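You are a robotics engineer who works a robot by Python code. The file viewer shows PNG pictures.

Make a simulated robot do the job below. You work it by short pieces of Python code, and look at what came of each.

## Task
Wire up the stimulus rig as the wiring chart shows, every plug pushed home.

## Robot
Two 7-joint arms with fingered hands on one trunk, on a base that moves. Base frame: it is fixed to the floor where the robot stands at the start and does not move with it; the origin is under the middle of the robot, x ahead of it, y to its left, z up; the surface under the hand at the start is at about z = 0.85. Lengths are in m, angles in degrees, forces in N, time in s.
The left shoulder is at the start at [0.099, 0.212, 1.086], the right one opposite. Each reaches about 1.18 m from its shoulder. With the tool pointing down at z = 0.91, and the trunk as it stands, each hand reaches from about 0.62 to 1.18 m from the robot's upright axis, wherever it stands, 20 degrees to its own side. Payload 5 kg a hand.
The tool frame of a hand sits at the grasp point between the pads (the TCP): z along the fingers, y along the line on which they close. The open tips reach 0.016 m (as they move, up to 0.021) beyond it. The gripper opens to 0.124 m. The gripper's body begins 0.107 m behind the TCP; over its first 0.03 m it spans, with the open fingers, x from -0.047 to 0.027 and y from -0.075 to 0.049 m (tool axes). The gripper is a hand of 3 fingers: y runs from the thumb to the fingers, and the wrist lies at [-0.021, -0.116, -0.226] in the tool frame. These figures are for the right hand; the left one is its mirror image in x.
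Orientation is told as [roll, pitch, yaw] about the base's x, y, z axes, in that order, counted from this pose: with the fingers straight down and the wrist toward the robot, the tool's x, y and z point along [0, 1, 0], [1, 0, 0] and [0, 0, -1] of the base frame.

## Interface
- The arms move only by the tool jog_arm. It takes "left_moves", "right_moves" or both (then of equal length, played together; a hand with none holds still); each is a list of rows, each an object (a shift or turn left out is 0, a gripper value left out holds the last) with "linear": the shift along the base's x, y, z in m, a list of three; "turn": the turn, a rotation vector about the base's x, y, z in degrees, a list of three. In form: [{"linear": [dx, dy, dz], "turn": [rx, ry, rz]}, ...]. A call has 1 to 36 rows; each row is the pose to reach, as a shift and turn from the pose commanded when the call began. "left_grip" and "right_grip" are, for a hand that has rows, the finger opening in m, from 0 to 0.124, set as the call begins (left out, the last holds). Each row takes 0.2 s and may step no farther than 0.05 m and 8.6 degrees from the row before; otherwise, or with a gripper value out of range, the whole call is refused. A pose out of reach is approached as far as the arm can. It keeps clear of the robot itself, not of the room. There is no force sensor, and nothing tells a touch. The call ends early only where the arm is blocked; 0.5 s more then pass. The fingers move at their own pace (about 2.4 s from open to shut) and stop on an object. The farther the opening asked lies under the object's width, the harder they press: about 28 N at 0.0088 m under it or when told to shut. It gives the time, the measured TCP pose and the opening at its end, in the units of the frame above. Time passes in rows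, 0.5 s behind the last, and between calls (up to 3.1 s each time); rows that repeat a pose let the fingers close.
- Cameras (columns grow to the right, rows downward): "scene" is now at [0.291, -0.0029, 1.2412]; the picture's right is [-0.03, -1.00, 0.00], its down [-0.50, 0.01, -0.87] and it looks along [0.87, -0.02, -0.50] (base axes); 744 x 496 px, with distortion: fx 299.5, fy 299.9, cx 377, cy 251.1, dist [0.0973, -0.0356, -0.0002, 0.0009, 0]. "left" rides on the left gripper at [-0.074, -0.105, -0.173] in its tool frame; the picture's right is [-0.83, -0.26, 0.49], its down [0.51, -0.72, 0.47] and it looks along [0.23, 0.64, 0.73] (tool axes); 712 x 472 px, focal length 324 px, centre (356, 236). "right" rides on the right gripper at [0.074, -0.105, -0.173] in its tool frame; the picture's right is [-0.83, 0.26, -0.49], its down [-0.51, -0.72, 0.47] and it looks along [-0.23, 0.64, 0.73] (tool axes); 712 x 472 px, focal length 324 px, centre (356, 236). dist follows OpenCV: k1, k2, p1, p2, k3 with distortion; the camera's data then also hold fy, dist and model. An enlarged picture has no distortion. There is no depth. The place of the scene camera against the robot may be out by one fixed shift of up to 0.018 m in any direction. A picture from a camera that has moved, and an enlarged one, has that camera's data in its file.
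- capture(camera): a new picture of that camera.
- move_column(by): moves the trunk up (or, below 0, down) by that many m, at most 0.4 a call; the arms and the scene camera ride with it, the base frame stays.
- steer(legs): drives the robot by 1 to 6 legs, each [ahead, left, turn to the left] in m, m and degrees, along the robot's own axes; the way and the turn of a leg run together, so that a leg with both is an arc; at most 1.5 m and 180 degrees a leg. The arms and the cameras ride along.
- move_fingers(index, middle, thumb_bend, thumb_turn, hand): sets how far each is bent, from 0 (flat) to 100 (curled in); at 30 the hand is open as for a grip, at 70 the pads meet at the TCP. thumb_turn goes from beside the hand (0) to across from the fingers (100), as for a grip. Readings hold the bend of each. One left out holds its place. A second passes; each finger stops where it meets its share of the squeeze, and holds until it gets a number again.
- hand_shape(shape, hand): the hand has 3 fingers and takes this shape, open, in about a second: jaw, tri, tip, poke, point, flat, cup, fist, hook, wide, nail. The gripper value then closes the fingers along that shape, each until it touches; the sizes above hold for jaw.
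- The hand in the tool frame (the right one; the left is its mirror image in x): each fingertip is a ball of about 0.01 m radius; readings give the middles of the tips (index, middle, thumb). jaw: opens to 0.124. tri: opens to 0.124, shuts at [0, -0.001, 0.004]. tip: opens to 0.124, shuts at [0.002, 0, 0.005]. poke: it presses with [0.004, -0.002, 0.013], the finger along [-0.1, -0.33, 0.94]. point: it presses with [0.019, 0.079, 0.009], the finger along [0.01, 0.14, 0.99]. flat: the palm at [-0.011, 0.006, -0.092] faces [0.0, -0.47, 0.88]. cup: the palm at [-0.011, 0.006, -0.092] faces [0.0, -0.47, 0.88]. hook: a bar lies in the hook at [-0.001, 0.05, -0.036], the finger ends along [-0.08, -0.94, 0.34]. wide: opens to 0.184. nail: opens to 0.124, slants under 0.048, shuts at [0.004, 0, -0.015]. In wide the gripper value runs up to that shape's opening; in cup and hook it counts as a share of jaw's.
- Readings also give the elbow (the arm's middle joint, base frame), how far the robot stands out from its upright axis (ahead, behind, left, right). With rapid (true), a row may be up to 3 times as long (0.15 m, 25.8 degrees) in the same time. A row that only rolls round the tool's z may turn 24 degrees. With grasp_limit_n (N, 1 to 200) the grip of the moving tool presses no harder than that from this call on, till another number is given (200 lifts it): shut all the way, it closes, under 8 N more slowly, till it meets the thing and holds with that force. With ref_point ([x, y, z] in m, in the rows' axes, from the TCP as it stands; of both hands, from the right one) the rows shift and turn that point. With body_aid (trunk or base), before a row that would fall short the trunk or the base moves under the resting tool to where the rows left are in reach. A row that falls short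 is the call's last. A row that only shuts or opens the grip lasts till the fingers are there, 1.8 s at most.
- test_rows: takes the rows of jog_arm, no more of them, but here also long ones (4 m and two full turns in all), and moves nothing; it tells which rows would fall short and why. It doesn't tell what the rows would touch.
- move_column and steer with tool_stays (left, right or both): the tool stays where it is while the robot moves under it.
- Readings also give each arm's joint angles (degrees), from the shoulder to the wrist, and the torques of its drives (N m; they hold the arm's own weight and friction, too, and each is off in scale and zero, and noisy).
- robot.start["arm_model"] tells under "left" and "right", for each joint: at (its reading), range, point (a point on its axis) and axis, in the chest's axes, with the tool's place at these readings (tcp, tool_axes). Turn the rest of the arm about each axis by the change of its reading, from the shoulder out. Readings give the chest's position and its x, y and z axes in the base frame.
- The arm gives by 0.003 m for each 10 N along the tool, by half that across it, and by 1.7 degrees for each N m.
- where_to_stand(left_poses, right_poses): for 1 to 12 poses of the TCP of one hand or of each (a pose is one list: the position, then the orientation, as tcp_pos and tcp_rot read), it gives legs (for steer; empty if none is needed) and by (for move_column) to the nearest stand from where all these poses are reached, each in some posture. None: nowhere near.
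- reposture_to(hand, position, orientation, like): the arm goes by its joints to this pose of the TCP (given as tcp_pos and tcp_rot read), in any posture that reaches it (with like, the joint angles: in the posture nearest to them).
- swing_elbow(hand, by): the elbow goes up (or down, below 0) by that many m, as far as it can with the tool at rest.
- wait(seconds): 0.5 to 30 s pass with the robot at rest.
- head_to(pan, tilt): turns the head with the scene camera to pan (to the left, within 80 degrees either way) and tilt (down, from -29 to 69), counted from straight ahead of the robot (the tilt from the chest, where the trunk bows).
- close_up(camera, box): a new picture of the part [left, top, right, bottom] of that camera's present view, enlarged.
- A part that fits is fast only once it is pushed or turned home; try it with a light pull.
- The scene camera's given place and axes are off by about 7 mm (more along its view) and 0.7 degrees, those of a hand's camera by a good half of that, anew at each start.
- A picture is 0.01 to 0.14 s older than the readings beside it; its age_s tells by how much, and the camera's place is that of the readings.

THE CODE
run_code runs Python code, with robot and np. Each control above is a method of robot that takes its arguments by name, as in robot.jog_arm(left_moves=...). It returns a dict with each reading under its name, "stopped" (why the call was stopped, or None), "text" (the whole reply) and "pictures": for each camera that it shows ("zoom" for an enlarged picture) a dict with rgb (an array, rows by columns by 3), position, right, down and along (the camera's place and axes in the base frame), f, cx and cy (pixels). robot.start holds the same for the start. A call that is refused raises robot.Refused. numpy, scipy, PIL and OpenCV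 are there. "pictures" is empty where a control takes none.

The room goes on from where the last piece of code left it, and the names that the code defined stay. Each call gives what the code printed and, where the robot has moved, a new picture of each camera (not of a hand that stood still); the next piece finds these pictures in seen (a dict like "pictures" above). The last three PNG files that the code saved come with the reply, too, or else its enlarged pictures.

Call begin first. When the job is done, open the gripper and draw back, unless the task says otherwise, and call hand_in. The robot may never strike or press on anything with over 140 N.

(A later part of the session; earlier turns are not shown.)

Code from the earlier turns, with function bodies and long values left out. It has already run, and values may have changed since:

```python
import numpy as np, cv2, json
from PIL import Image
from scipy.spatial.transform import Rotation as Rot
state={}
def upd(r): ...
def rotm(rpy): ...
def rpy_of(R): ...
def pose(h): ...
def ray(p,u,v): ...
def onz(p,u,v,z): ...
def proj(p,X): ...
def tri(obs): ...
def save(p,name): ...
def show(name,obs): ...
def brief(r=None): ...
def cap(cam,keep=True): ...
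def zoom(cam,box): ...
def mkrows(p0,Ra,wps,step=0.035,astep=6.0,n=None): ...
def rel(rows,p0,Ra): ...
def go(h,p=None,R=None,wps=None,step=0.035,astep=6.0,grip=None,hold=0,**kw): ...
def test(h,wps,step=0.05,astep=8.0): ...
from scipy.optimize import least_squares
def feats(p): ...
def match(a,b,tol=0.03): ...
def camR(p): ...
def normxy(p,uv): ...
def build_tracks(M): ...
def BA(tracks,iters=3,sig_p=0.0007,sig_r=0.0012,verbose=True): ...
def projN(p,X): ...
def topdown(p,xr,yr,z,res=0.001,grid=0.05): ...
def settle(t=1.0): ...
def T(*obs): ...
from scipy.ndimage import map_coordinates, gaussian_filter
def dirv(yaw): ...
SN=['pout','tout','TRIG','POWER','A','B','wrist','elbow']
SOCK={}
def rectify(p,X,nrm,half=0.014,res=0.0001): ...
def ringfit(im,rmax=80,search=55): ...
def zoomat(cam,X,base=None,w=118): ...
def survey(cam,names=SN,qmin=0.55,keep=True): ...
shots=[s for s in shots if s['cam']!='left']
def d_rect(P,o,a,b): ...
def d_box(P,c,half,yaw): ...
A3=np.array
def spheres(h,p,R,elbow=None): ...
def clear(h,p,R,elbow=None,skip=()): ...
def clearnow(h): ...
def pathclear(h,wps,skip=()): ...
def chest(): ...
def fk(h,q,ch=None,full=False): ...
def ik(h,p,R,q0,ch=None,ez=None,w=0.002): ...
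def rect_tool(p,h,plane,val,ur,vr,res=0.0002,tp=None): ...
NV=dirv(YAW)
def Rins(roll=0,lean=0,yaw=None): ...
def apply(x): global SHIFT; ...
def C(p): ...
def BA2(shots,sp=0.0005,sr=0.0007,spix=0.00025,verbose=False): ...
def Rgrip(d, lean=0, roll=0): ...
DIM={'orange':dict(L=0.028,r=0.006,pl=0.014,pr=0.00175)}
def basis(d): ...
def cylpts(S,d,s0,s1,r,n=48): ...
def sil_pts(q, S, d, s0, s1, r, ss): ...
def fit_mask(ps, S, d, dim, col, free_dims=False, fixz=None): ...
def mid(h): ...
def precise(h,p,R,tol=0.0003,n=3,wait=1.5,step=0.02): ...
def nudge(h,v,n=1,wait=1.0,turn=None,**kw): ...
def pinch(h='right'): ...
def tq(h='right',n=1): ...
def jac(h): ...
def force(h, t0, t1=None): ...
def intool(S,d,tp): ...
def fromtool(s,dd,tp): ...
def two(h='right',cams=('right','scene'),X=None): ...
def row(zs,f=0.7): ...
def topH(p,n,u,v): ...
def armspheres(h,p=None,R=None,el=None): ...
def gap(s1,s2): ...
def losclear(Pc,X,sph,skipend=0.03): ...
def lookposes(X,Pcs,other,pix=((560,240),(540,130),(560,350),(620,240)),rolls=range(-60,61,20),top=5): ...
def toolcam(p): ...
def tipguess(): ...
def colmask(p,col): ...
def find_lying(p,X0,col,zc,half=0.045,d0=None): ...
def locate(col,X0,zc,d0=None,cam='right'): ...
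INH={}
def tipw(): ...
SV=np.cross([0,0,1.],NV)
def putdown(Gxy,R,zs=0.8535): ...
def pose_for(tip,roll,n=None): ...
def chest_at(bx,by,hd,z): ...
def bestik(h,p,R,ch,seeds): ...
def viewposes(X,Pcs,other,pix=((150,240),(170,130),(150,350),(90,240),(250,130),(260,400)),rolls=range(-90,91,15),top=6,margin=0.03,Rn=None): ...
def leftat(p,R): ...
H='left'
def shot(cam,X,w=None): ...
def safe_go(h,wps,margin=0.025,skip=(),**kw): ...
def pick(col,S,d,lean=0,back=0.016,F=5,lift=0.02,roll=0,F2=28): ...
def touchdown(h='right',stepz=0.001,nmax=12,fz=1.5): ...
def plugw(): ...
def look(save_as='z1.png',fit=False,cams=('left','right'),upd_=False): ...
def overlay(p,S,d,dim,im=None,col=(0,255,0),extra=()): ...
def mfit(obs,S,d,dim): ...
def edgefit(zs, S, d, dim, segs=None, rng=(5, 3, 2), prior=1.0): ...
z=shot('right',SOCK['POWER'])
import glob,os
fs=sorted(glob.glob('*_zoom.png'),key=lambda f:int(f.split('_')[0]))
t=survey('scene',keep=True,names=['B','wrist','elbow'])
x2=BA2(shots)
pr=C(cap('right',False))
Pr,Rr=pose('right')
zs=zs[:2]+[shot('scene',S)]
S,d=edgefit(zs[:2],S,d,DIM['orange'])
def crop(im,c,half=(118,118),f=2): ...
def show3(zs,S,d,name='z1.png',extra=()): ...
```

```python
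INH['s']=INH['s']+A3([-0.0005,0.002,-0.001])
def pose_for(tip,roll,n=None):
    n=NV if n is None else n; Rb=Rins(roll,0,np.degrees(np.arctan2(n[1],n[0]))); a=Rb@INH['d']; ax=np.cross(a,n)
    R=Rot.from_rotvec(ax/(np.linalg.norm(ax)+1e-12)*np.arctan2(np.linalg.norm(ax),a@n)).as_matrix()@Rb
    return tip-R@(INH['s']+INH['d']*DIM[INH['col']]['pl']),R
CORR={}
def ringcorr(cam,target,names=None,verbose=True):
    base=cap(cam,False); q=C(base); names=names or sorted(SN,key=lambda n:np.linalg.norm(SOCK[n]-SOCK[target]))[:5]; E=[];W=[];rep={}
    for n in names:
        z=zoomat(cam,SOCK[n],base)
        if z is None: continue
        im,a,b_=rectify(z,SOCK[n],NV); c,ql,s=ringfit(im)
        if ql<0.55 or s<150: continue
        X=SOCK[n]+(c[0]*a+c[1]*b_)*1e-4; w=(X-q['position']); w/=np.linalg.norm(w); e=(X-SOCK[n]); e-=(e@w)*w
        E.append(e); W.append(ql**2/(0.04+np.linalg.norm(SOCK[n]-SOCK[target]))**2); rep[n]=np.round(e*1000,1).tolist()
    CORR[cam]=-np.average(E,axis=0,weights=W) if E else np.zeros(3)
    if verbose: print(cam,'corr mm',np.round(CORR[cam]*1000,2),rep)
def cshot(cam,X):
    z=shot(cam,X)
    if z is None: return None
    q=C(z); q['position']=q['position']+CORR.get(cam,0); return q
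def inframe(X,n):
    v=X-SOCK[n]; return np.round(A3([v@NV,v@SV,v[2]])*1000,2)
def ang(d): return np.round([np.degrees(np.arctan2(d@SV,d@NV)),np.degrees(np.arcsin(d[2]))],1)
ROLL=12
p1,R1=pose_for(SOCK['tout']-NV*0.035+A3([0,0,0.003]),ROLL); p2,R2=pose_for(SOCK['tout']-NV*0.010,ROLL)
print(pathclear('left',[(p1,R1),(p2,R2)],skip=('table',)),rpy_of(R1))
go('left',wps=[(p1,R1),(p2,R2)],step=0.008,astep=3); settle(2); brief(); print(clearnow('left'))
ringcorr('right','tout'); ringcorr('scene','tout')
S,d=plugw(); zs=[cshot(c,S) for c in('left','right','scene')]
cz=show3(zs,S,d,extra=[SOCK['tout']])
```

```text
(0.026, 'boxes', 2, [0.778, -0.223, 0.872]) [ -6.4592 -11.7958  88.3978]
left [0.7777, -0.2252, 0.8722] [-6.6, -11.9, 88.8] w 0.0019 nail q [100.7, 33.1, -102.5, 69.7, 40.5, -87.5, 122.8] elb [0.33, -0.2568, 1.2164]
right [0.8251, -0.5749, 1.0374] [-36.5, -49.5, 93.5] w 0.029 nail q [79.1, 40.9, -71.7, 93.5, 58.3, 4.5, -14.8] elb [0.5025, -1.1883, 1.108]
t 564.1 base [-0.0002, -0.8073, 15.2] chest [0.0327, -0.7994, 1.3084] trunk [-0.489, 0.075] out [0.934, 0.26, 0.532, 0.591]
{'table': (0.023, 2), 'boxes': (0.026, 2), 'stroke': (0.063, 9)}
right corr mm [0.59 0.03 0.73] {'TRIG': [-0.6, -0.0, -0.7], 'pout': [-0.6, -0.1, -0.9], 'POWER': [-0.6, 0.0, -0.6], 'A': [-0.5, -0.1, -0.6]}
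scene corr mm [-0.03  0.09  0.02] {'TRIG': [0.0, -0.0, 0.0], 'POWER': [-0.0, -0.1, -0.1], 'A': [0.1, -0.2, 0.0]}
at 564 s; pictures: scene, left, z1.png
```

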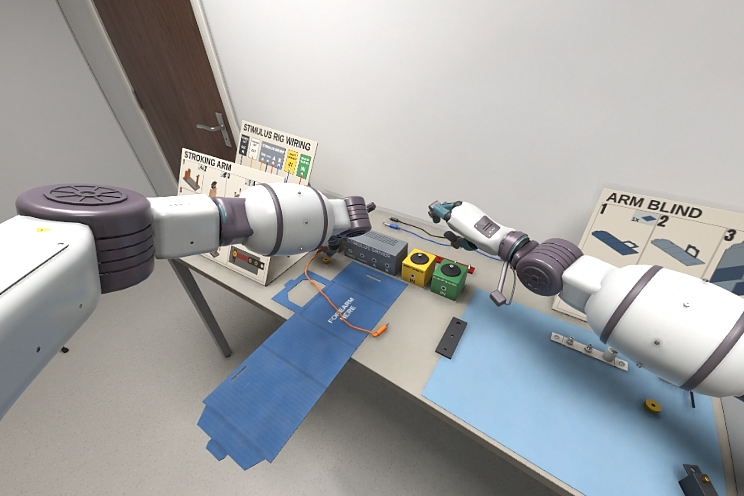

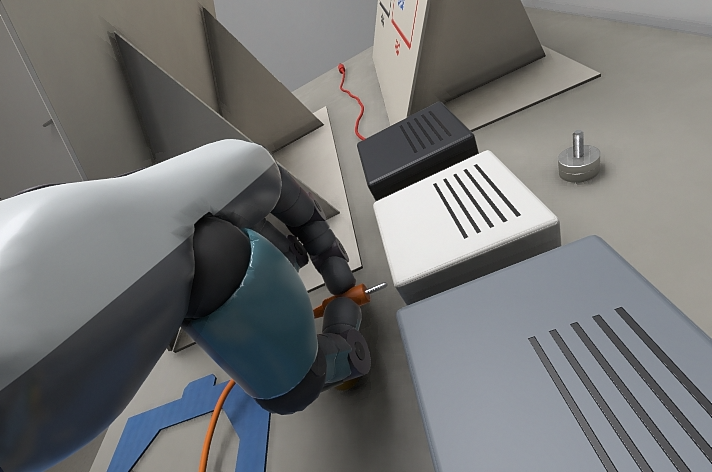

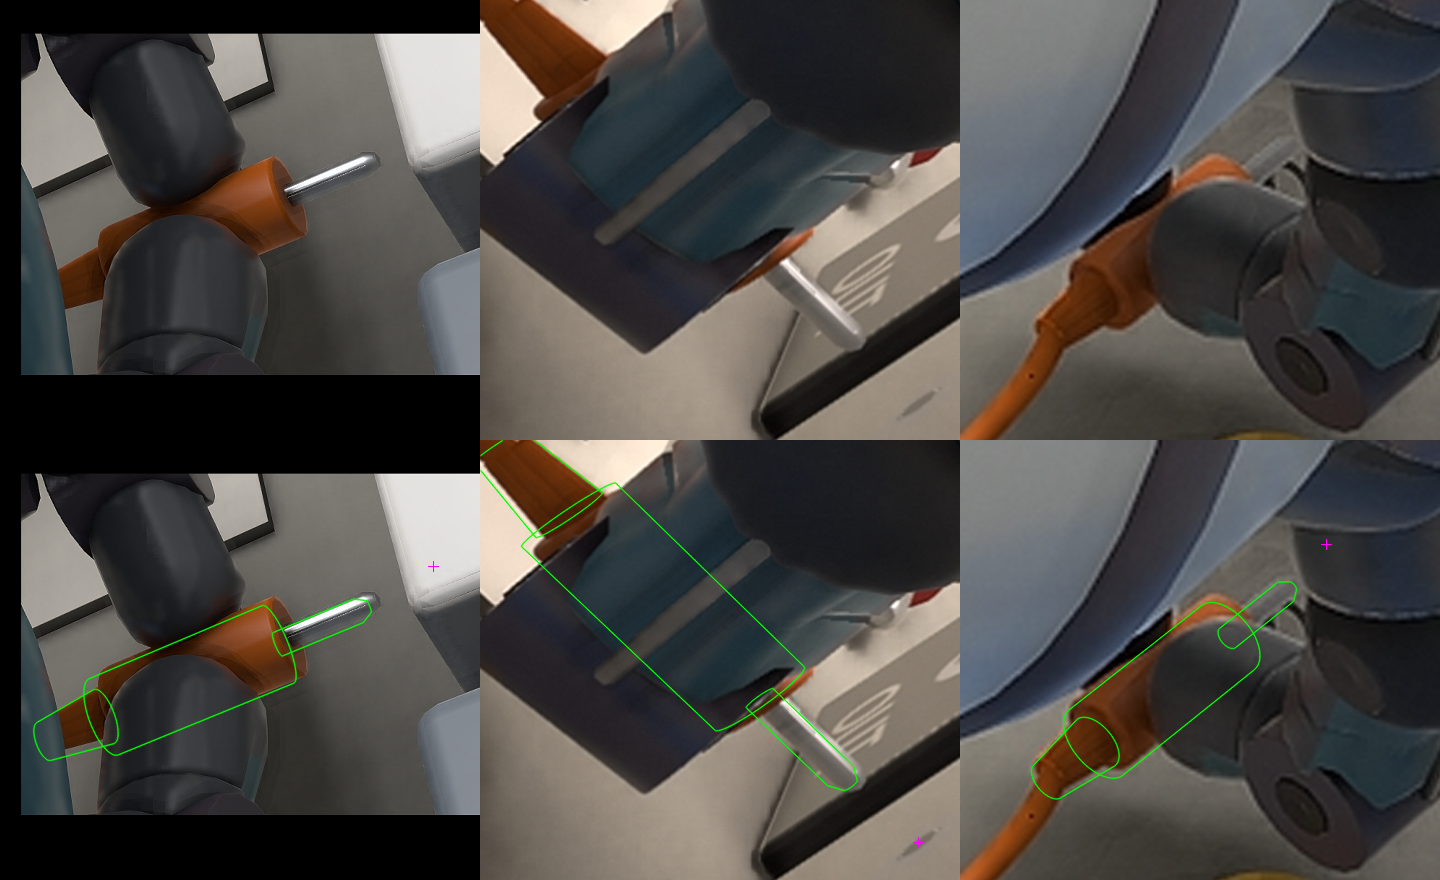

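```python
def edgefit(zs,S,d,dim,rng=(7,5,3,2),prior=1.0,sig={'left':0.003}):
    L=dim['L']; a,b_=basis(d); S0,d0=S.copy(),d.copy()
    segs=[(np.linspace(0.003,dim['pl']-0.003,10),lambda s:dim['pr']),(np.linspace(-L+0.001,-0.001,22),lambda s:dim['r']),(np.linspace(-L-dim['rl']+0.001,-L-0.002,8),lambda s:np.interp(s,[-L-dim['rl'],-L],[dim['rr1'],dim['rr0']]))]
    ss=np.concatenate([s for s,_ in segs]); rs=np.concatenate([[rf(s) for s in s_] for s_,rf in segs])
    def model(q,S_,d_):
        X=S_+ss[:,None]*d_; v=q['position']-S_; vp=v-(v@d_)*d_; vp/=np.linalg.norm(vp); w=np.cross(d_,vp)
        return projN(q,np.vstack([X+rs[:,None]*w,X-rs[:,None]*w]+[S_+d_*(dim['pl']-0.0001)]*6))
    def un(x):
        dd=d0+a*x[3]+b_*x[4]; return S0+x[:3],dd/np.linalg.norm(dd)
    G=[(C(z),gaussian_filter(np.asarray(z['rgb']).astype(float),(0.8,0.8,0))) for z in zs]; x=np.zeros(5+2*len(G))
    sg=np.repeat([sig.get(q['cam'],0.0002) for q,_ in G],2)
    def camk(k,x):
        q=dict(G[k][0]); w=S0-q['position']; w/=np.linalg.norm(w); e1=np.cross(w,[0,0,1.]); e1/=np.linalg.norm(e1); q['position']=q['position']+e1*x[5+2*k]+np.cross(w,e1)*x[6+2*k]; return q
    for rg in rng:
        S_,d_=un(x); tg=[]
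        for k,(q,im) in enumerate(G):
            q=camk(k,x); uv=model(q,S_,d_); e=projN(q,S_+d_*0.01)-projN(q,S_-d_*0.01); e/=np.linalg.norm(e); N=np.tile(A3([-e[1],e[0]]),(len(uv),1)); N[-6:]=e
            ts=np.arange(-rg-1,rg+1.01,0.5); P=uv[:,None]+ts[None,:,None]*N[:,None]-0.5
            v=np.stack([map_coordinates(im[...,c],[P[...,1],P[...,0]],order=1,mode='nearest') for c in range(3)],-1)
            g=np.linalg.norm(v[:,4:]-v[:,:-4],axis=2); kk=g.argmax(1); w=(g.max(1)>10)&(kk>0)&(kk<g.shape[1]-1)
            tg.append((uv+ts[2:-2][kk][:,None]*N,N,w*1.0,np.linalg.norm(S_-q['position'])/q['f']*1000))
        def res(x):
            S_,d_=un(x); return np.r_[np.concatenate([np.sum((model(camk(k,x),S_,d_)-t)*N,1)*w*sc for k,(t,N,w,sc) in enumerate(tg)])]
        def res2(x):
            r=res(x); return np.r_[np.sign(r)*0.15*np.sqrt(np.log1p((r/0.15)**2)),x[:3]*100*prior,x[3:5]*3*prior,x[5:]/sg*0.4]
        x=least_squares(res2,x,x_scale=[1e-3]*3+[0.05]*2+[1e-3]*(2*len(G))).x
    return un(x)+([camk(k,x) for k in range(len(G))],)
def shiftcam(z,X,uv):
    q=dict(C(z)); o,dr=ray(q,*uv); w=X-o; q['position']=q['position']+(w-(w@dr)*dr); return q
S,d=mfit([(cz[1],dict(tip=(383,346),ax=[(305,268),(50,45)])),(cz[2],dict(rel=(91,327),ax=[(335,142)]))],S,d,DIM['orange']); print(inframe(S+d*0.014,'tout'),ang(d))
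cl=shiftcam(cz[0],S+d*0.014,(380,159)); print('left shift',cl['position']-cz[0]['position'])
S,d,cz2=edgefit([cl,cz[1],cz[2]],S,d,DIM['orange'],rng=(4,3,2)); print(inframe(S+d*0.014,'tout'),ang(d),intool(S,d,pose(H)))
save(np.hstack([overlay(z,S,d,DIM['orange'],extra=[SOCK['tout']]) for z in cz2]),'z1.png')
```

```text
res [ 0.36 -0.02 -0.5   0.41  0.31 -0.87  0.08]
[-9.54 -2.98  1.2 ] [-3.3  2.9]
left shift [-0.0013 -0.0001  0.0001]
[-9.33 -2.14  0.51] [-1.   1.3] (array([-0.0199, -0.003 , -0.0066]), array([-0.9938, -0.0823,  0.075 ]))
at 564 s; pictures: z1.png
```

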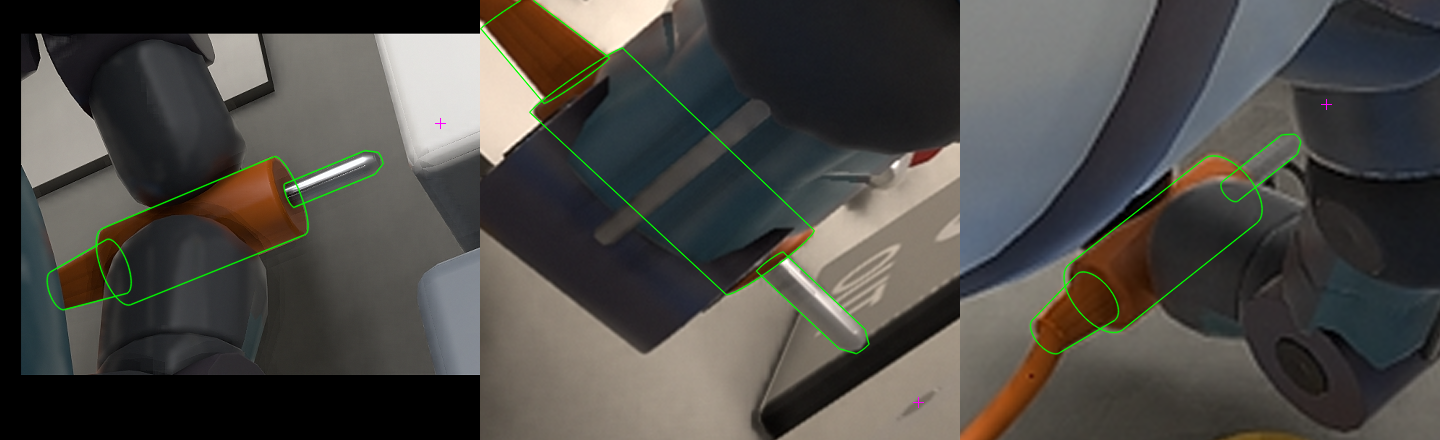

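```python
LSH=[np.zeros(3)]
def keep(S,d,cams=None):
    INH['s'],INH['d']=intool(S,d,pose(H))
    if cams is not None:
        P_,R_=pose(H); base=C(cap('left',False)); 
        for q in cams:
            if q['cam']=='left': LSH[0]=R_.T@(q['position']-base['position'])
def align(n,standoff,rot=True,off=(0,0)):
    S,d=plugw(); tip=S+d*DIM[INH['col']]['pl']; dv=SOCK[n]-NV*standoff+SV*off[0]+A3([0,0,off[1]])-tip
    rv=np.degrees(np.cross(d,NV)) if rot else np.zeros(3)
    k=max(2,int(np.ceil(np.linalg.norm(dv)/0.003)),int(np.ceil(np.linalg.norm(rv)/1.5)))
    nudge(H,dv,n=k,wait=1.5,turn=rv,ref_point=[float(v) for v in tip-pose(H)[0]])
def measure(n,cams=('left','right','scene'),name='z1.png',rng=(7,5,3,2),store=True,corr=True):
    if corr:
        for c in cams:
            if c!='left': ringcorr(c,n,verbose=False)
    CORR['left']=pose(H)[1]@LSH[0]
    S,d=plugw(); zs=[cshot(c,S-d*0.004) for c in cams]; cz=show3(zs,S,d,name='_tmp.jpg'); dim=DIM[INH['col']]
    S,d,cz2=edgefit(cz,S,d,dim,rng=rng); print('tip',inframe(S+d*dim['pl'],n),'angles',ang(d),'in hand',*intool(S,d,pose(H)))
    if store: keep(S,d,cz2)
    save(np.vstack([np.hstack([z['rgb'] for z in cz2])[60:400],np.hstack([overlay(z,S,d,dim,extra=[SOCK[n]]) for z in cz2])[60:400]]),name); return cz2
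keep(S,d,cz2); align('tout',0.003); cz=measure('tout')
```

```text
tip [-3.72 -2.67  2.56] angles [-2.4  2.2] in hand [-0.0193 -0.0047 -0.008 ] [-0.9937 -0.109   0.0269]
at 567 s; pictures: scene, left, z1.png
```

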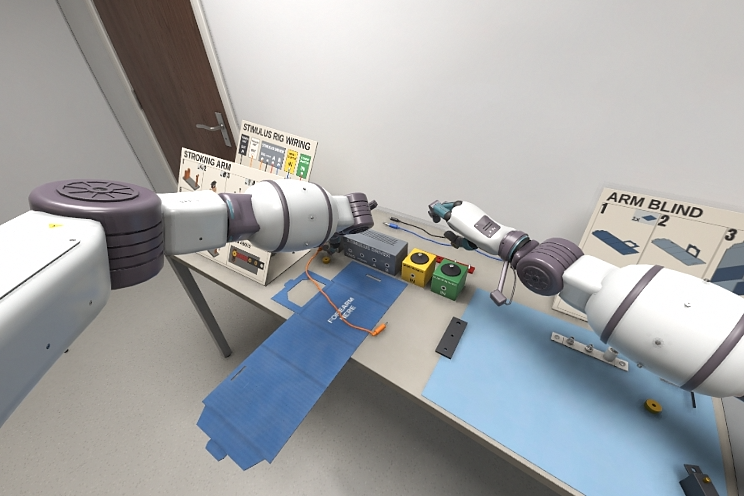

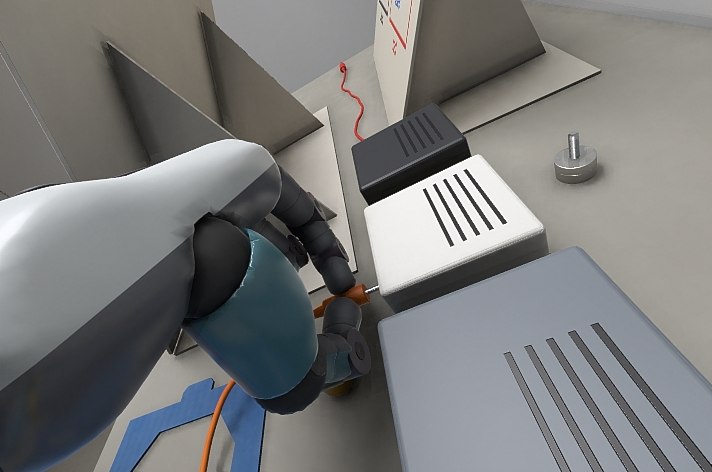

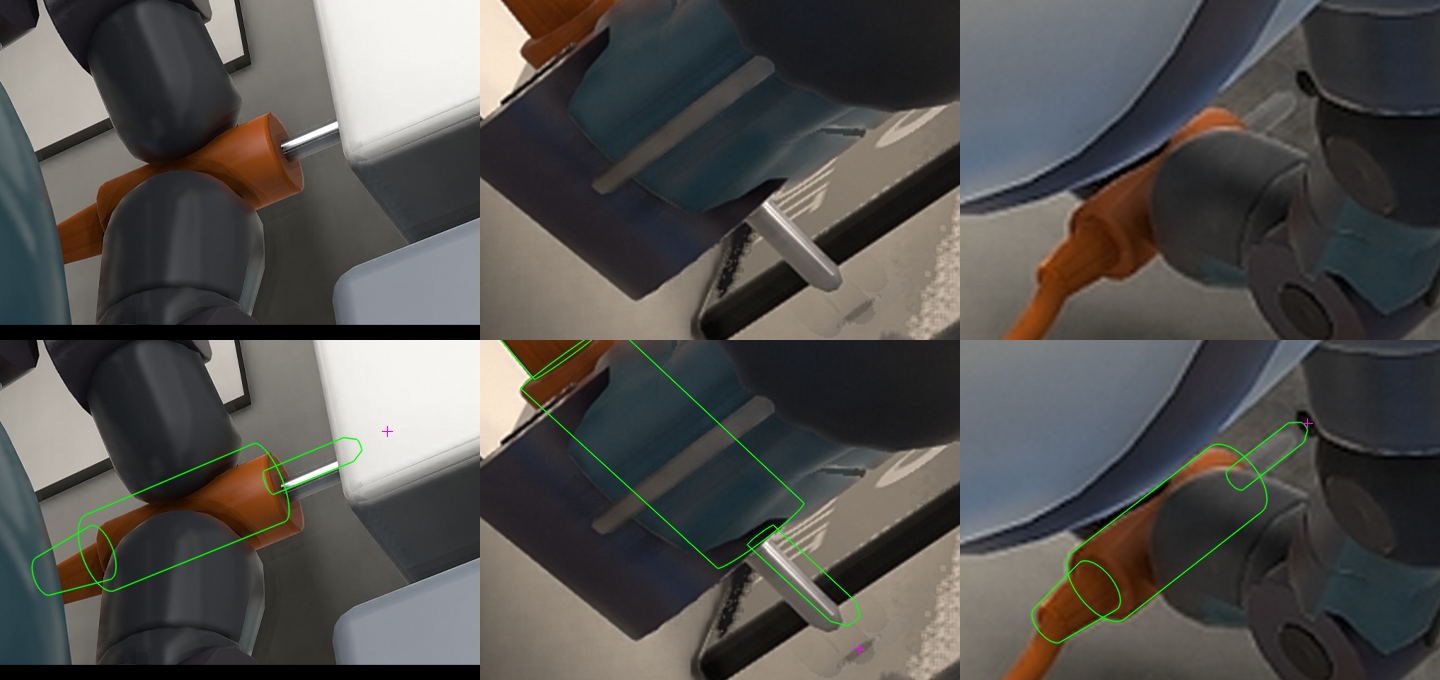

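```python
REF={}
def setref(cams,S,d):
    # templates: the plug's own pixels in each outside view, with the tip's place in them
    dim=DIM[INH['col']]; REF.clear()
    for q in cams:
        if q['cam']=='left': continue
        m=np.zeros(q['rgb'].shape[:2],np.uint8); L=dim['L']
        for P_ in(cylpts(S,d,-L,0,dim['r']),cylpts(S,d,0,dim['pl'],dim['pr']),cylpts(S,d,-L-dim['rl'],-L,dim['rr1'])):
            cv2.fillConvexPoly(m,cv2.convexHull(projN(q,P_).astype(np.int32)),1)
        m=cv2.dilate(m,np.ones((7,7),np.uint8)); REF[q['cam']]=(q['rgb'].astype(np.float32),m,projN(q,S+d*dim['pl']))
def track(q,S,d,rad=32):
    im0,m,t0=REF[q['cam']]; t1=projN(q,S+d*DIM[INH['col']]['pl'])
    f=lambda a:(lambda g:g-gaussian_filter(g,(6,6,0)))(gaussian_filter(a.astype(np.float32),(1,1,0)))
    A_=f(im0); B_=np.pad(f(q['rgb']),((rad+20,)*2,(rad+20,)*2,(0,0))); ys,xs=np.nonzero(m); a=A_[ys,xs]; o=np.round(t1-t0).astype(int); o=np.clip(o,-20,20)
    def sc(dx,dy):
        b=B_[ys+rad+20+o[1]+dy,xs+rad+20+o[0]+dx]; return (a*b).sum()/np.sqrt((a*a).sum()*(b*b).sum()+1e-6)
    best=max((sc(dx,dy),dx,dy) for dx in range(-rad+2,rad-1,2) for dy in range(-rad+2,rad-1,2))
    best=max((sc(best[1]+i,best[2]+j),best[1]+i,best[2]+j) for i in(-1,0,1) for j in(-1,0,1))
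    return t0+o+A3(best[1:]),best[0]
def measure2(n,cams=('right','scene'),name='z1.png',corr=False):
    if corr:
        for c in cams: ringcorr(c,n,verbose=False)
    CORR['left']=pose(H)[1]@LSH[0]; dim=DIM[INH['col']]
    S,d=plugw(); zs=[cshot(c,S-d*0.004) for c in('left',)+tuple(cams)]; cz=show3(zs,S,d,name='_tmp.jpg'); obs=[];qs=[]
    for q in cz[1:]:
        uv,ql=track(q,S,d); obs.append((q,*uv)); qs.append(round(ql,2))
    tip,e=tri(obs); S=tip-d*dim['pl']; INH['s']=intool(S,d,pose(H))[0]
    print('tip',inframe(tip,n),'angles',ang(d),'match',qs,'miss',np.round(A3(e)*1000,2))
    save(np.vstack([np.hstack([z['rgb'] for z in cz])[60:400],np.hstack([overlay(z,S,d,dim,extra=[SOCK[n]]) for z in cz])[60:400]]),name); return cz
INH['s'],INH['d']=A3([-0.0199,-0.003,-0.0066]),A3([-0.9938,-0.0823,0.075])
setref(cz2,S,d); cz=measure2('tout')
```

```text
tip [-1.18  0.59 -0.01] angles [-0.3 -0.1] match [np.float32(0.4), np.float32(0.76)] miss [0.68 0.68]
at 567 s; pictures: z1.png
```

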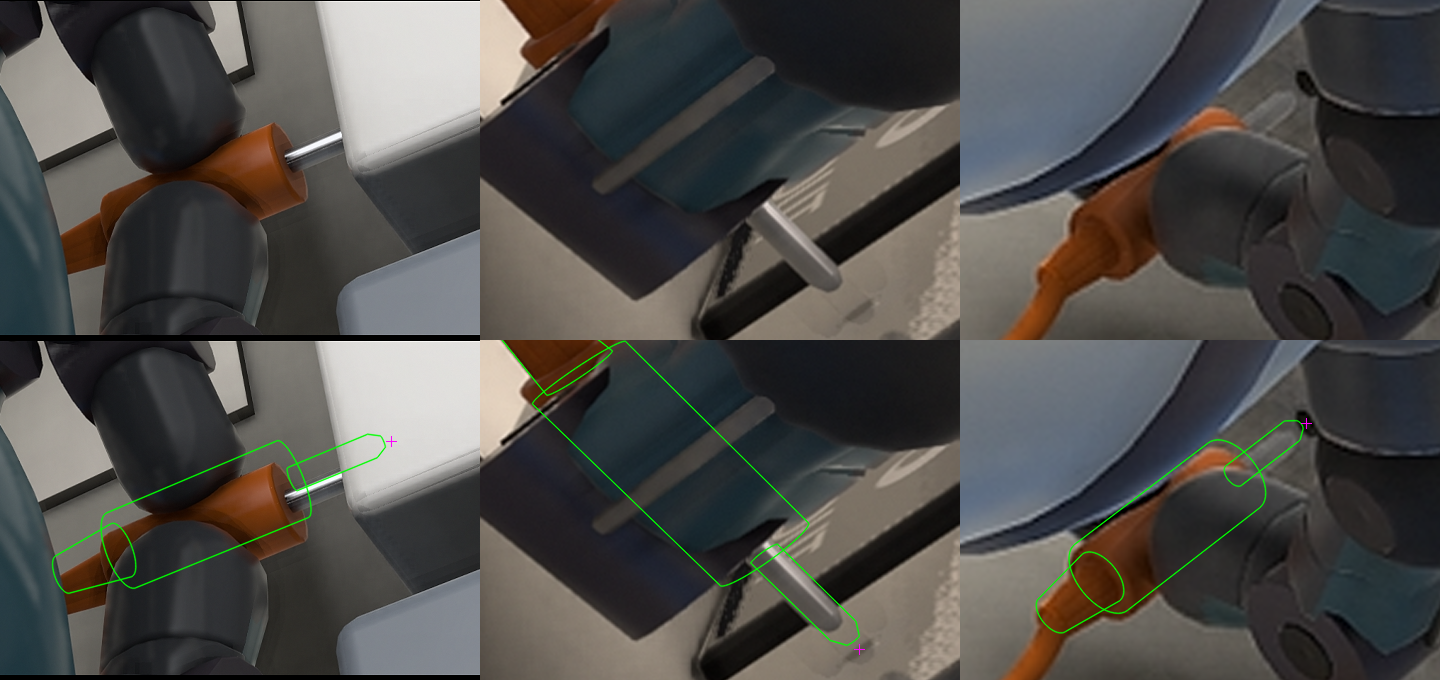

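```python
def manual(n,cz,tipR,tipS,holeR=None,holeS=None):
    # pixel places as read from the top row of the last sheet
    f=lambda k,uv:(uv[0]-480*k+0.5,uv[1]+60+0.5)
    qr,qs=cz[1],cz[2]
    if holeR: qr=shiftcam(qr,SOCK[n],f(1,holeR))
    if holeS: qs=shiftcam(qs,SOCK[n],f(2,holeS))
    tip,e=tri([(qr,*f(1,tipR)),(qs,*f(2,tipS))]); S,d=plugw(); S=tip-d*DIM[INH['col']]['pl']; INH['s']=intool(S,d,pose(H))[0]
    print('tip',inframe(tip,n),'miss',np.round(A3(e)*1000,2),'s',INH['s']); return tip
manual('tout',cz,(837,288),(1294,95),holeR=(868,313))
for c in('right',): ringcorr(c,'tout')
z=cshot('right',SOCK['tout']-NV*0.003); c=projN(z,SOCK['tout']); 
im=overlay(z,*plugw(),DIM['orange'],extra=[SOCK['tout']])
z2=cshot('scene',SOCK['tout']-NV*0.003); c2=projN(z2,SOCK['tout']); im2=overlay(z2,*plugw(),DIM['orange'],extra=[SOCK['tout']])
save(np.vstack([np.hstack([crop(z['rgb'],c,(60,40),5),crop(z2['rgb'],c2,(40,26.67),7.5)]),np.hstack([crop(im,c,(60,40),5),crop(im2,c2,(40,26.67),7.5)])]),'z1.png')
```

```text
tip [-4.34 -1.19  0.32] miss [0.55 0.55] s [-0.0186 -0.004  -0.0062]
right corr mm [0.59 0.02 0.64] {'TRIG': [-0.6, -0.0, -0.7], 'POWER': [-0.6, 0.0, -0.6], 'A': [-0.5, -0.1, -0.6]}
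at 567 s; pictures: z1.png
```

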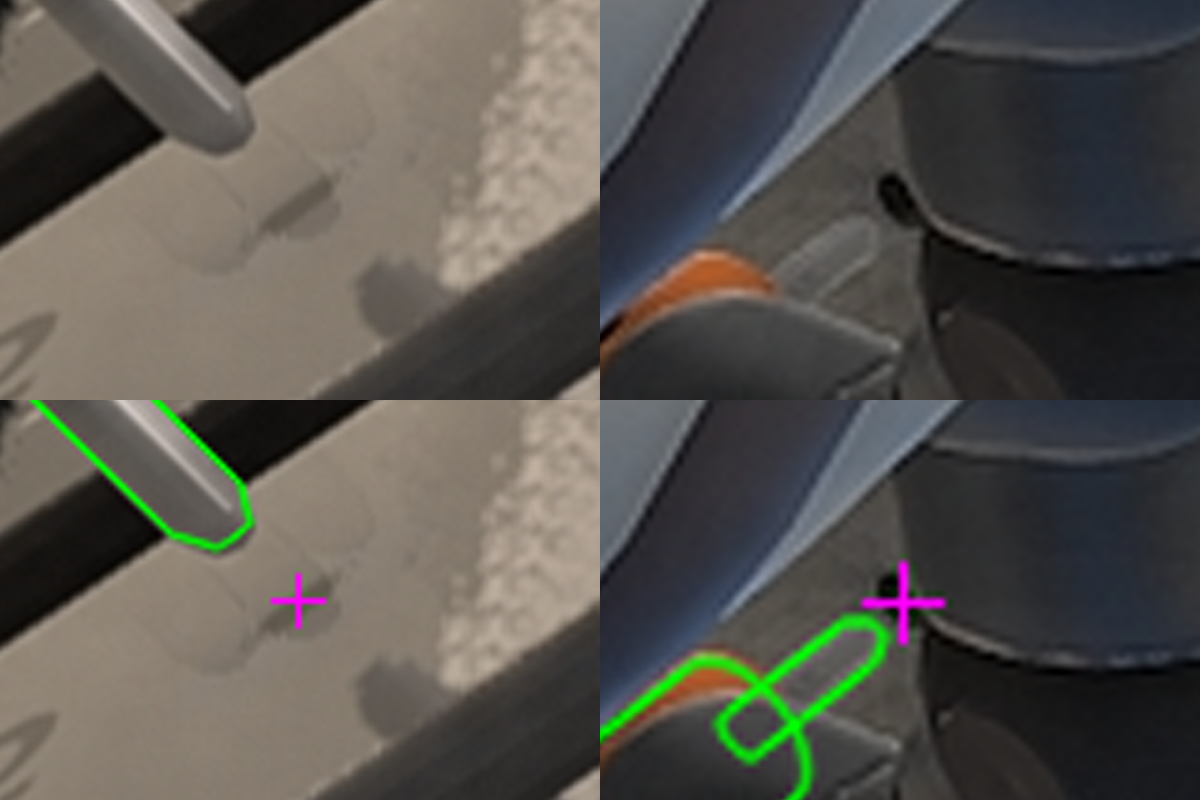

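```python
def push(n,total,step=0.0012,fmax=8,t0=None,verbose=True):
    global T0
    if t0 is None: T0=t0=tq(H)
    k=int(round(total/step)); out=[]
    for i in range(k):
        nudge(H,NV*step,wait=0.5); F=force(H,t0); Fl=A3([F@NV,F@SV,F[2]])
        if verbose: print(i,'tip',inframe(tipw(),n),'F',np.round(Fl,1))
        if -Fl[0]>fmax: break
    return Fl
def sheet(n,name='z1.png',cams=('left','right','scene')):
    CORR['left']=pose(H)[1]@LSH[0]; dim=DIM[INH['col']]
    S,d=plugw(); zs=[cshot(c,S-d*0.004) for c in cams]; cz=show3(zs,S,d,name='_tmp.jpg')
    save(np.vstack([np.hstack([z['rgb'] for z in cz])[60:400],np.hstack([overlay(z,S,d,dim,extra=[SOCK[n]]) for z in cz])[60:400]]),name); return cz
nudge(H,NV*0.0015+SV*0.001-A3([0,0,0.0002]),n=2,wait=1.5)
push('tout',0.0096,fmax=5)
cz=sheet('tout')
```

```text
0 tip [-1.49  1.59 -0.68] F [-0.1  0.   0.2]
1 tip [-0.5   1.78  0.62] F [-0.7  0.5  0.4]
2 tip [-0.09  1.94  0.73] F [-2.4  1.  -0.2]
3 tip [0.01 1.95 0.93] F [-3.6  0.4 -0.3]
4 tip [-0.19  2.15 -0.51] F [-5.2  0.6 -0.4]
at 574 s; pictures: scene, left, z1.png
```

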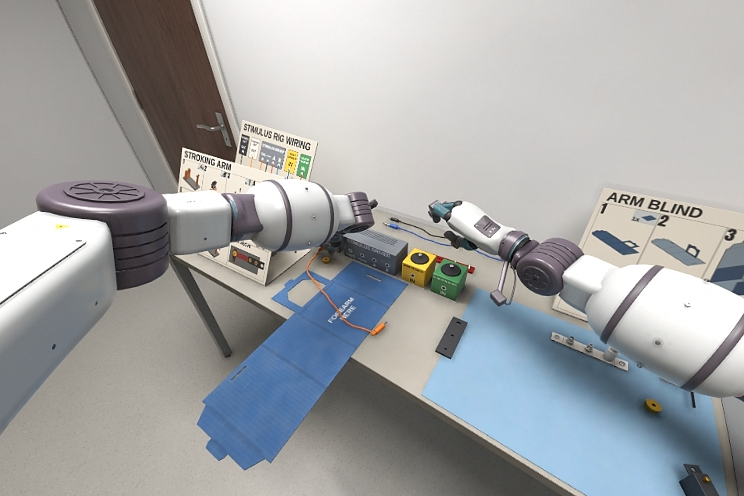

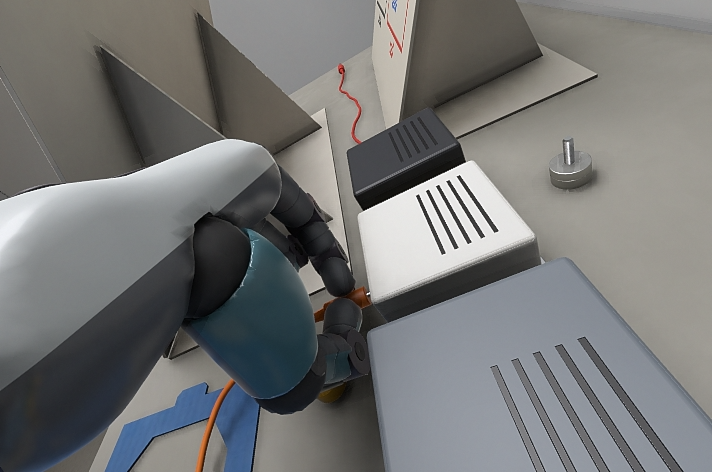

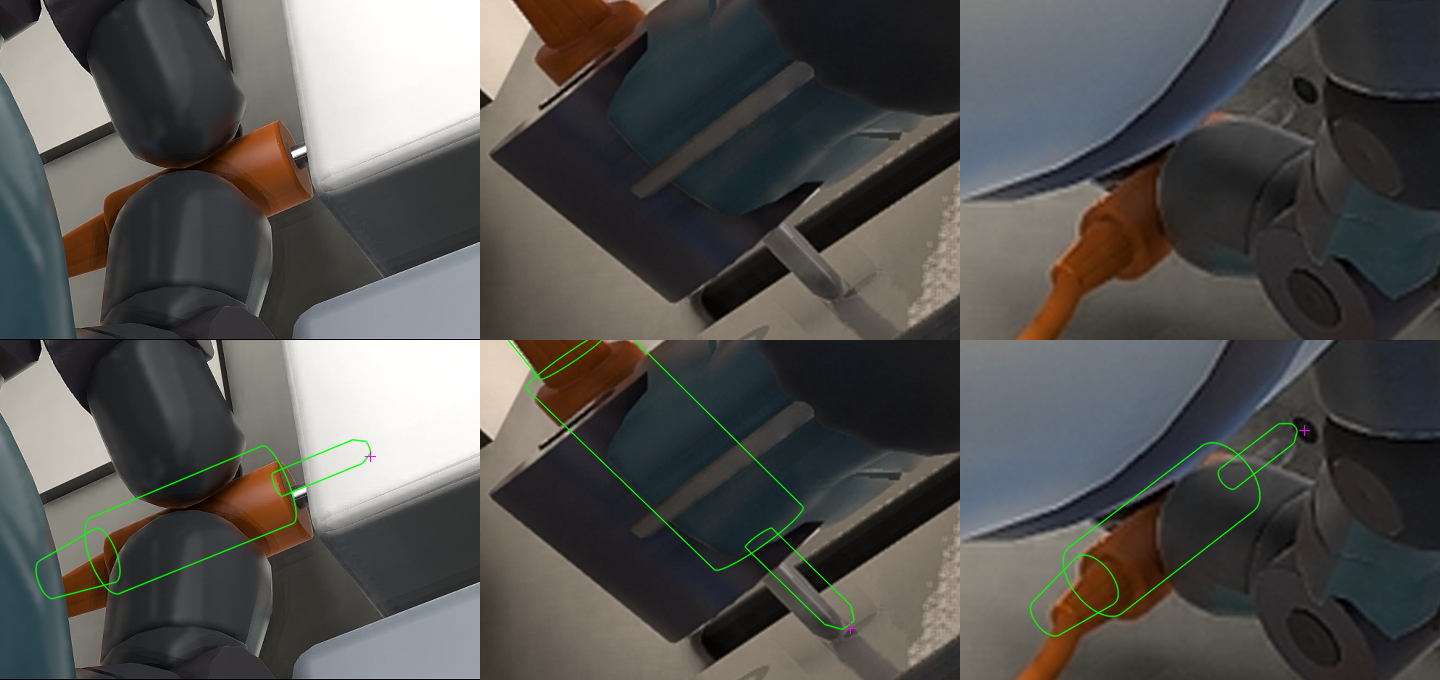

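```python
def onface(q,n,uv,k,off=0.0):
    o,dr=ray(q,uv[0]-480*k+0.5,uv[1]+60.5); t=((SOCK[n]-NV*off-o)@NV)/(dr@NV); return inframe(o+t*dr,n)
print(onface(cz[1],'tout',(843,295),1),onface(cz[2],'tout',(1289,106),2))
def sheet(n,name='z1.png',cams=('left','right','scene'),big=True):
    CORR['left']=pose(H)[1]@LSH[0]; dim=DIM[INH['col']]
    S,d=plugw(); zs=[cshot(c,S-d*0.004) for c in cams]; cz=show3(zs,S,d,name='_tmp.jpg')
    top=np.hstack([z['rgb'] for z in cz])[60:400]
    bz=[]
    for z in zs[1:]:
        q=C(z); c=projN(q,SOCK[n]-NV*0.003); f=20.0/(q['f']/np.linalg.norm(S-q['position'])/1000)
        zz=dict(q); zz['f']=q['f']*f; zz['fy']=q.get('fy',q['f'])*f; zz['cx']=(q['cx']-c[0])*f+360; zz['cy']=(q['cy']-c[1])*f+200
        im=cv2.warpAffine(np.asarray(z['rgb']).astype(np.uint8),np.float32([[f,0,-f*(c[0]-0.5)+359.5],[0,f,-f*(c[1]-0.5)+199.5]]),(720,400),flags=cv2.INTER_CUBIC)
        mid_=np.percentile(im[100:300,220:500],90); im=np.clip(im*(min(3.0,190/mid_)),0,255).astype(np.uint8); zz['rgb']=im; bz.append(zz)
        for t_ in np.arange(-0.010,0.0001,0.001):
            u=projN(zz,SOCK[n]+NV*t_)-0.5; cv2.circle(im,(int(round(u[0])),int(round(u[1]))),2 if abs(t_)>1e-5 else 4,(255,0,255),-1)
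        u=projN(zz,tipw())-0.5; cv2.drawMarker(im,(int(round(u[0])),int(round(u[1]))),(0,255,0),1,10)
    save(np.vstack([top,np.hstack([z['rgb'] for z in bz])]),name); return cz,bz
def manual(n,bz,tipR,tipS):
    # pixel places as read from the bottom row of the last sheet
    tip,e=tri([(bz[0],tipR[0]+0.5,tipR[1]-340+0.5),(bz[1],tipS[0]-720+0.5,tipS[1]-340+0.5)]); S,d=plugw(); S=tip-d*DIM[INH['col']]['pl']; INH['s']=intool(S,d,pose(H))[0]
    print('tip',inframe(tip,n),'miss',np.round(A3(e)*1000,2),'s',INH['s']); return tip
nudge(H,-NV*0.006,n=3,wait=1.5); print(force(H,T0))
ringcorr('right','tout',verbose=False); ringcorr('scene','tout',verbose=False)
cz,bz=sheet('tout')
```

```text
[ 0.   -0.99 -0.86] [ 0.    3.36 -4.18]
[ 0.1514  0.8361 -0.2091]
at 576 s; pictures: scene, z1.png
```

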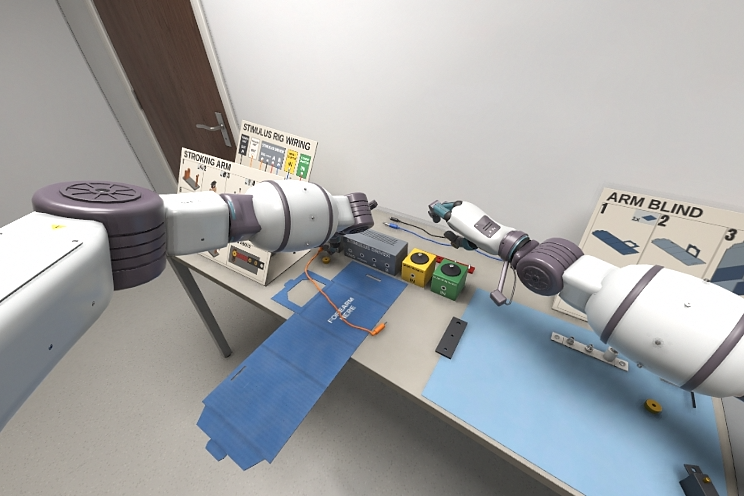

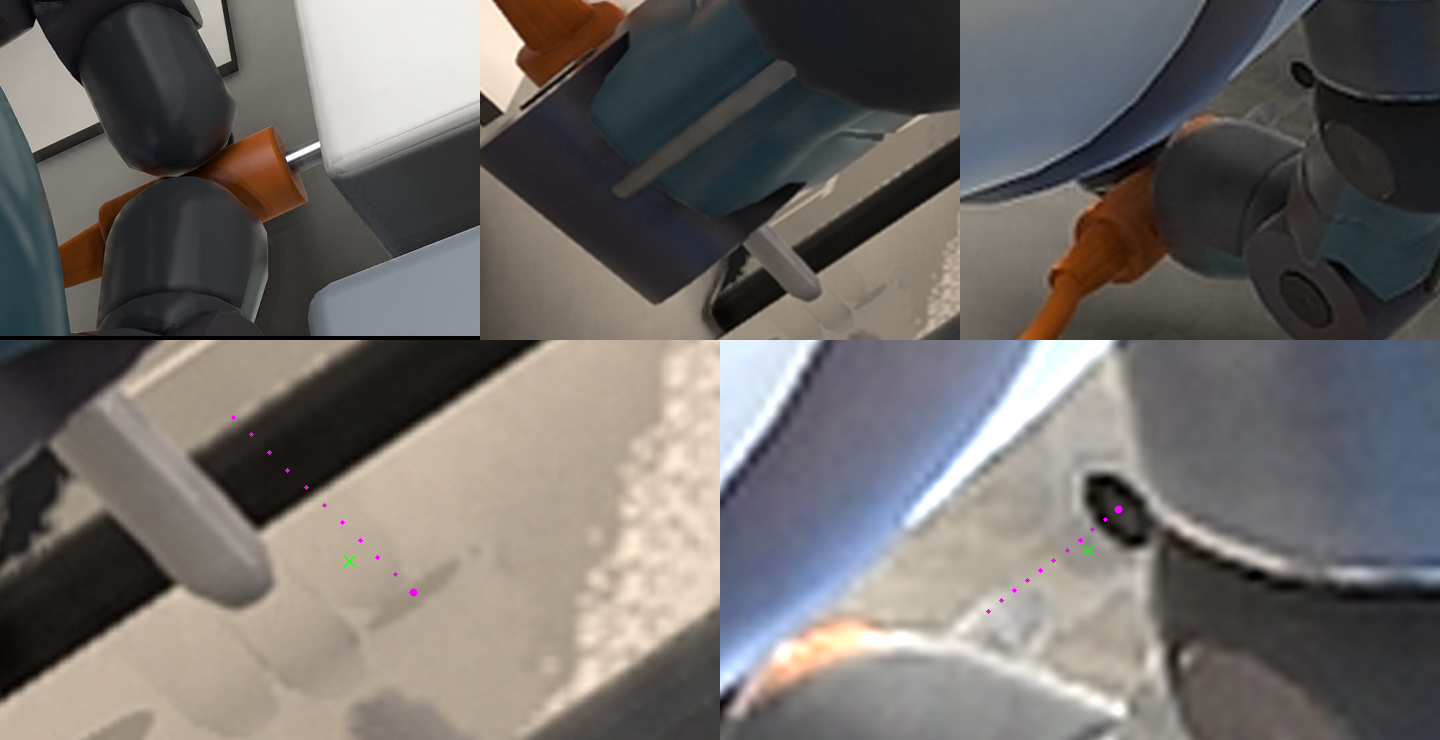

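```python
print(state['left_grip_width'],state['left_fingertips'])
tipn=manual('tout',bz,(256,598),(1030,605)); print(pinch(H),plugw())
upd(robot.jog_arm(left_moves=[{}]*2,left_grip=0.0,grasp_limit_n=10))
nudge(H,-NV*0.035+A3([0,0,0.004]),n=5,wait=0)
Rl=Rins(0,0); go(H,A3([0.728,-0.355,0.885])-Rl@mid(H),Rl,step=0.012,astep=3); settle(1.5)
print(state['left_grip_width'],state['left_fingertips'])
zs=[cshot(c,pinch(H)) for c in('left','right','scene')]; cz=show3(zs,*plugw())
```

```text
0.0009 [[-0.0062, 0.0075, -0.0141], [0.0128, -0.0025, -0.0719], [-0.0028, -0.0141, -0.0163]]
tip [-2.56  4.4  -5.88] miss [0.11 0.11] s [-0.0184 -0.0007 -0.0004]
[ 0.7887 -0.2298  0.8869] (array([ 0.8039, -0.2247,  0.8742]), array([ 0.9954, -0.0955, -0.0039]))
0.0014 [[-0.0071, 0.009, -0.0133], [0.0128, -0.0025, -0.0719], [-0.0024, -0.0135, -0.0169]]
at 583 s; pictures: scene, left, z1.png
```

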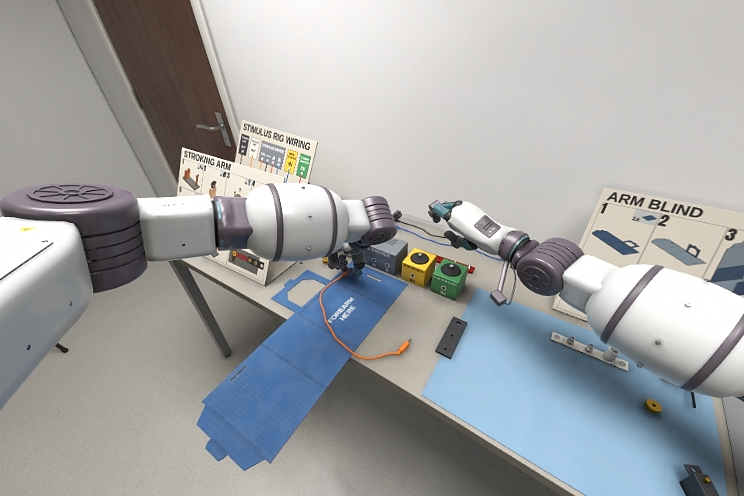

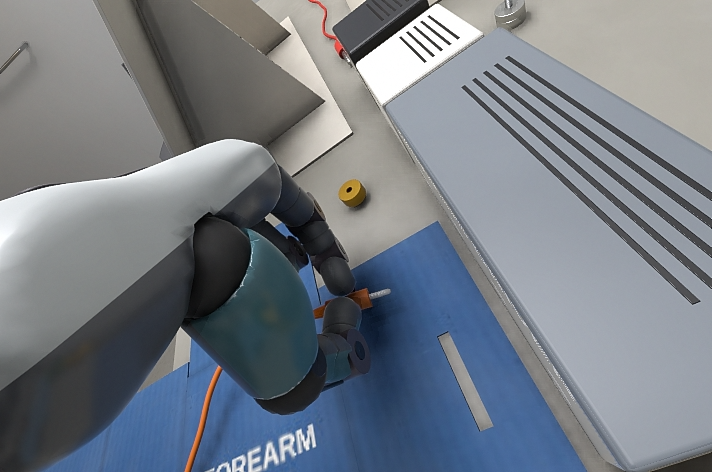

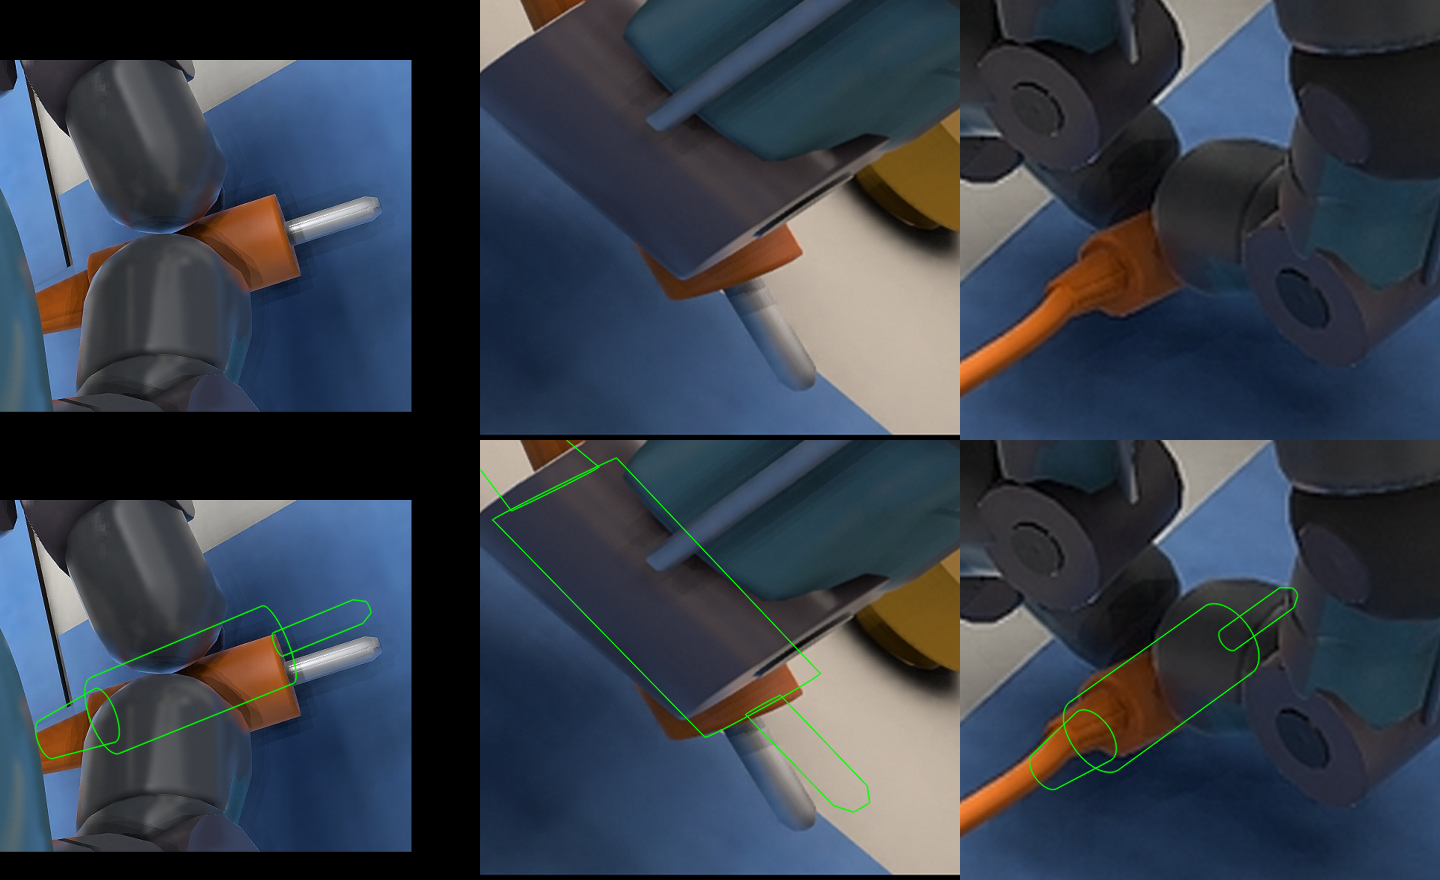

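```python
def letdown(lift=0.06,w=0.028):
    touchdown(H,stepz=0.0015,nmax=16,fz=1.2)
    upd(robot.jog_arm(**{H+'_moves':[{}]*5,H+'_grip':w})); settle(0.5)
    nudge(H,[0,0,lift],n=4,wait=1.0)
nudge(H,[0,0,-0.008],n=2,wait=0); letdown()
nudge(H,-NV*0.02,n=2,wait=1.5)
S_,d_,ov=locate('orange',A3([0.73,-0.355,0]),0.8575,NV,cam='left')
pick('orange',S_,d_,back=0.016,F=5,F2=None,lift=0.021)
ims=[]
for i in range(3):
    z=cshot('left',pinch(H)); ims.append(z); print(state['clock'],state['left_grip_width'])
    if i<2: settle(6)
save(row(ims,0.68),'z0.png')
zs=[cshot(c,pinch(H)) for c in('left','right','scene')]; cz=show3(zs,*plugw())
```

```text
touch at [ 0.7278 -0.3555  0.8713] [1.4 0.7 2.9]
plug [ 0.7425 -0.3577  0.8575] yaw -10.2 err 0.13
touch at [ 0.7278 -0.3552  0.862 ] [1.9 0.8 2.4]
width 0.0056 in hand [-0.0183 -0.0016 -0.0105] [-1.     -0.0054  0.0035]
616.6 0.0056
622.6 0.0053
628.6 0.0053
at 629 s; pictures: scene, left, z0.png, z1.png
```

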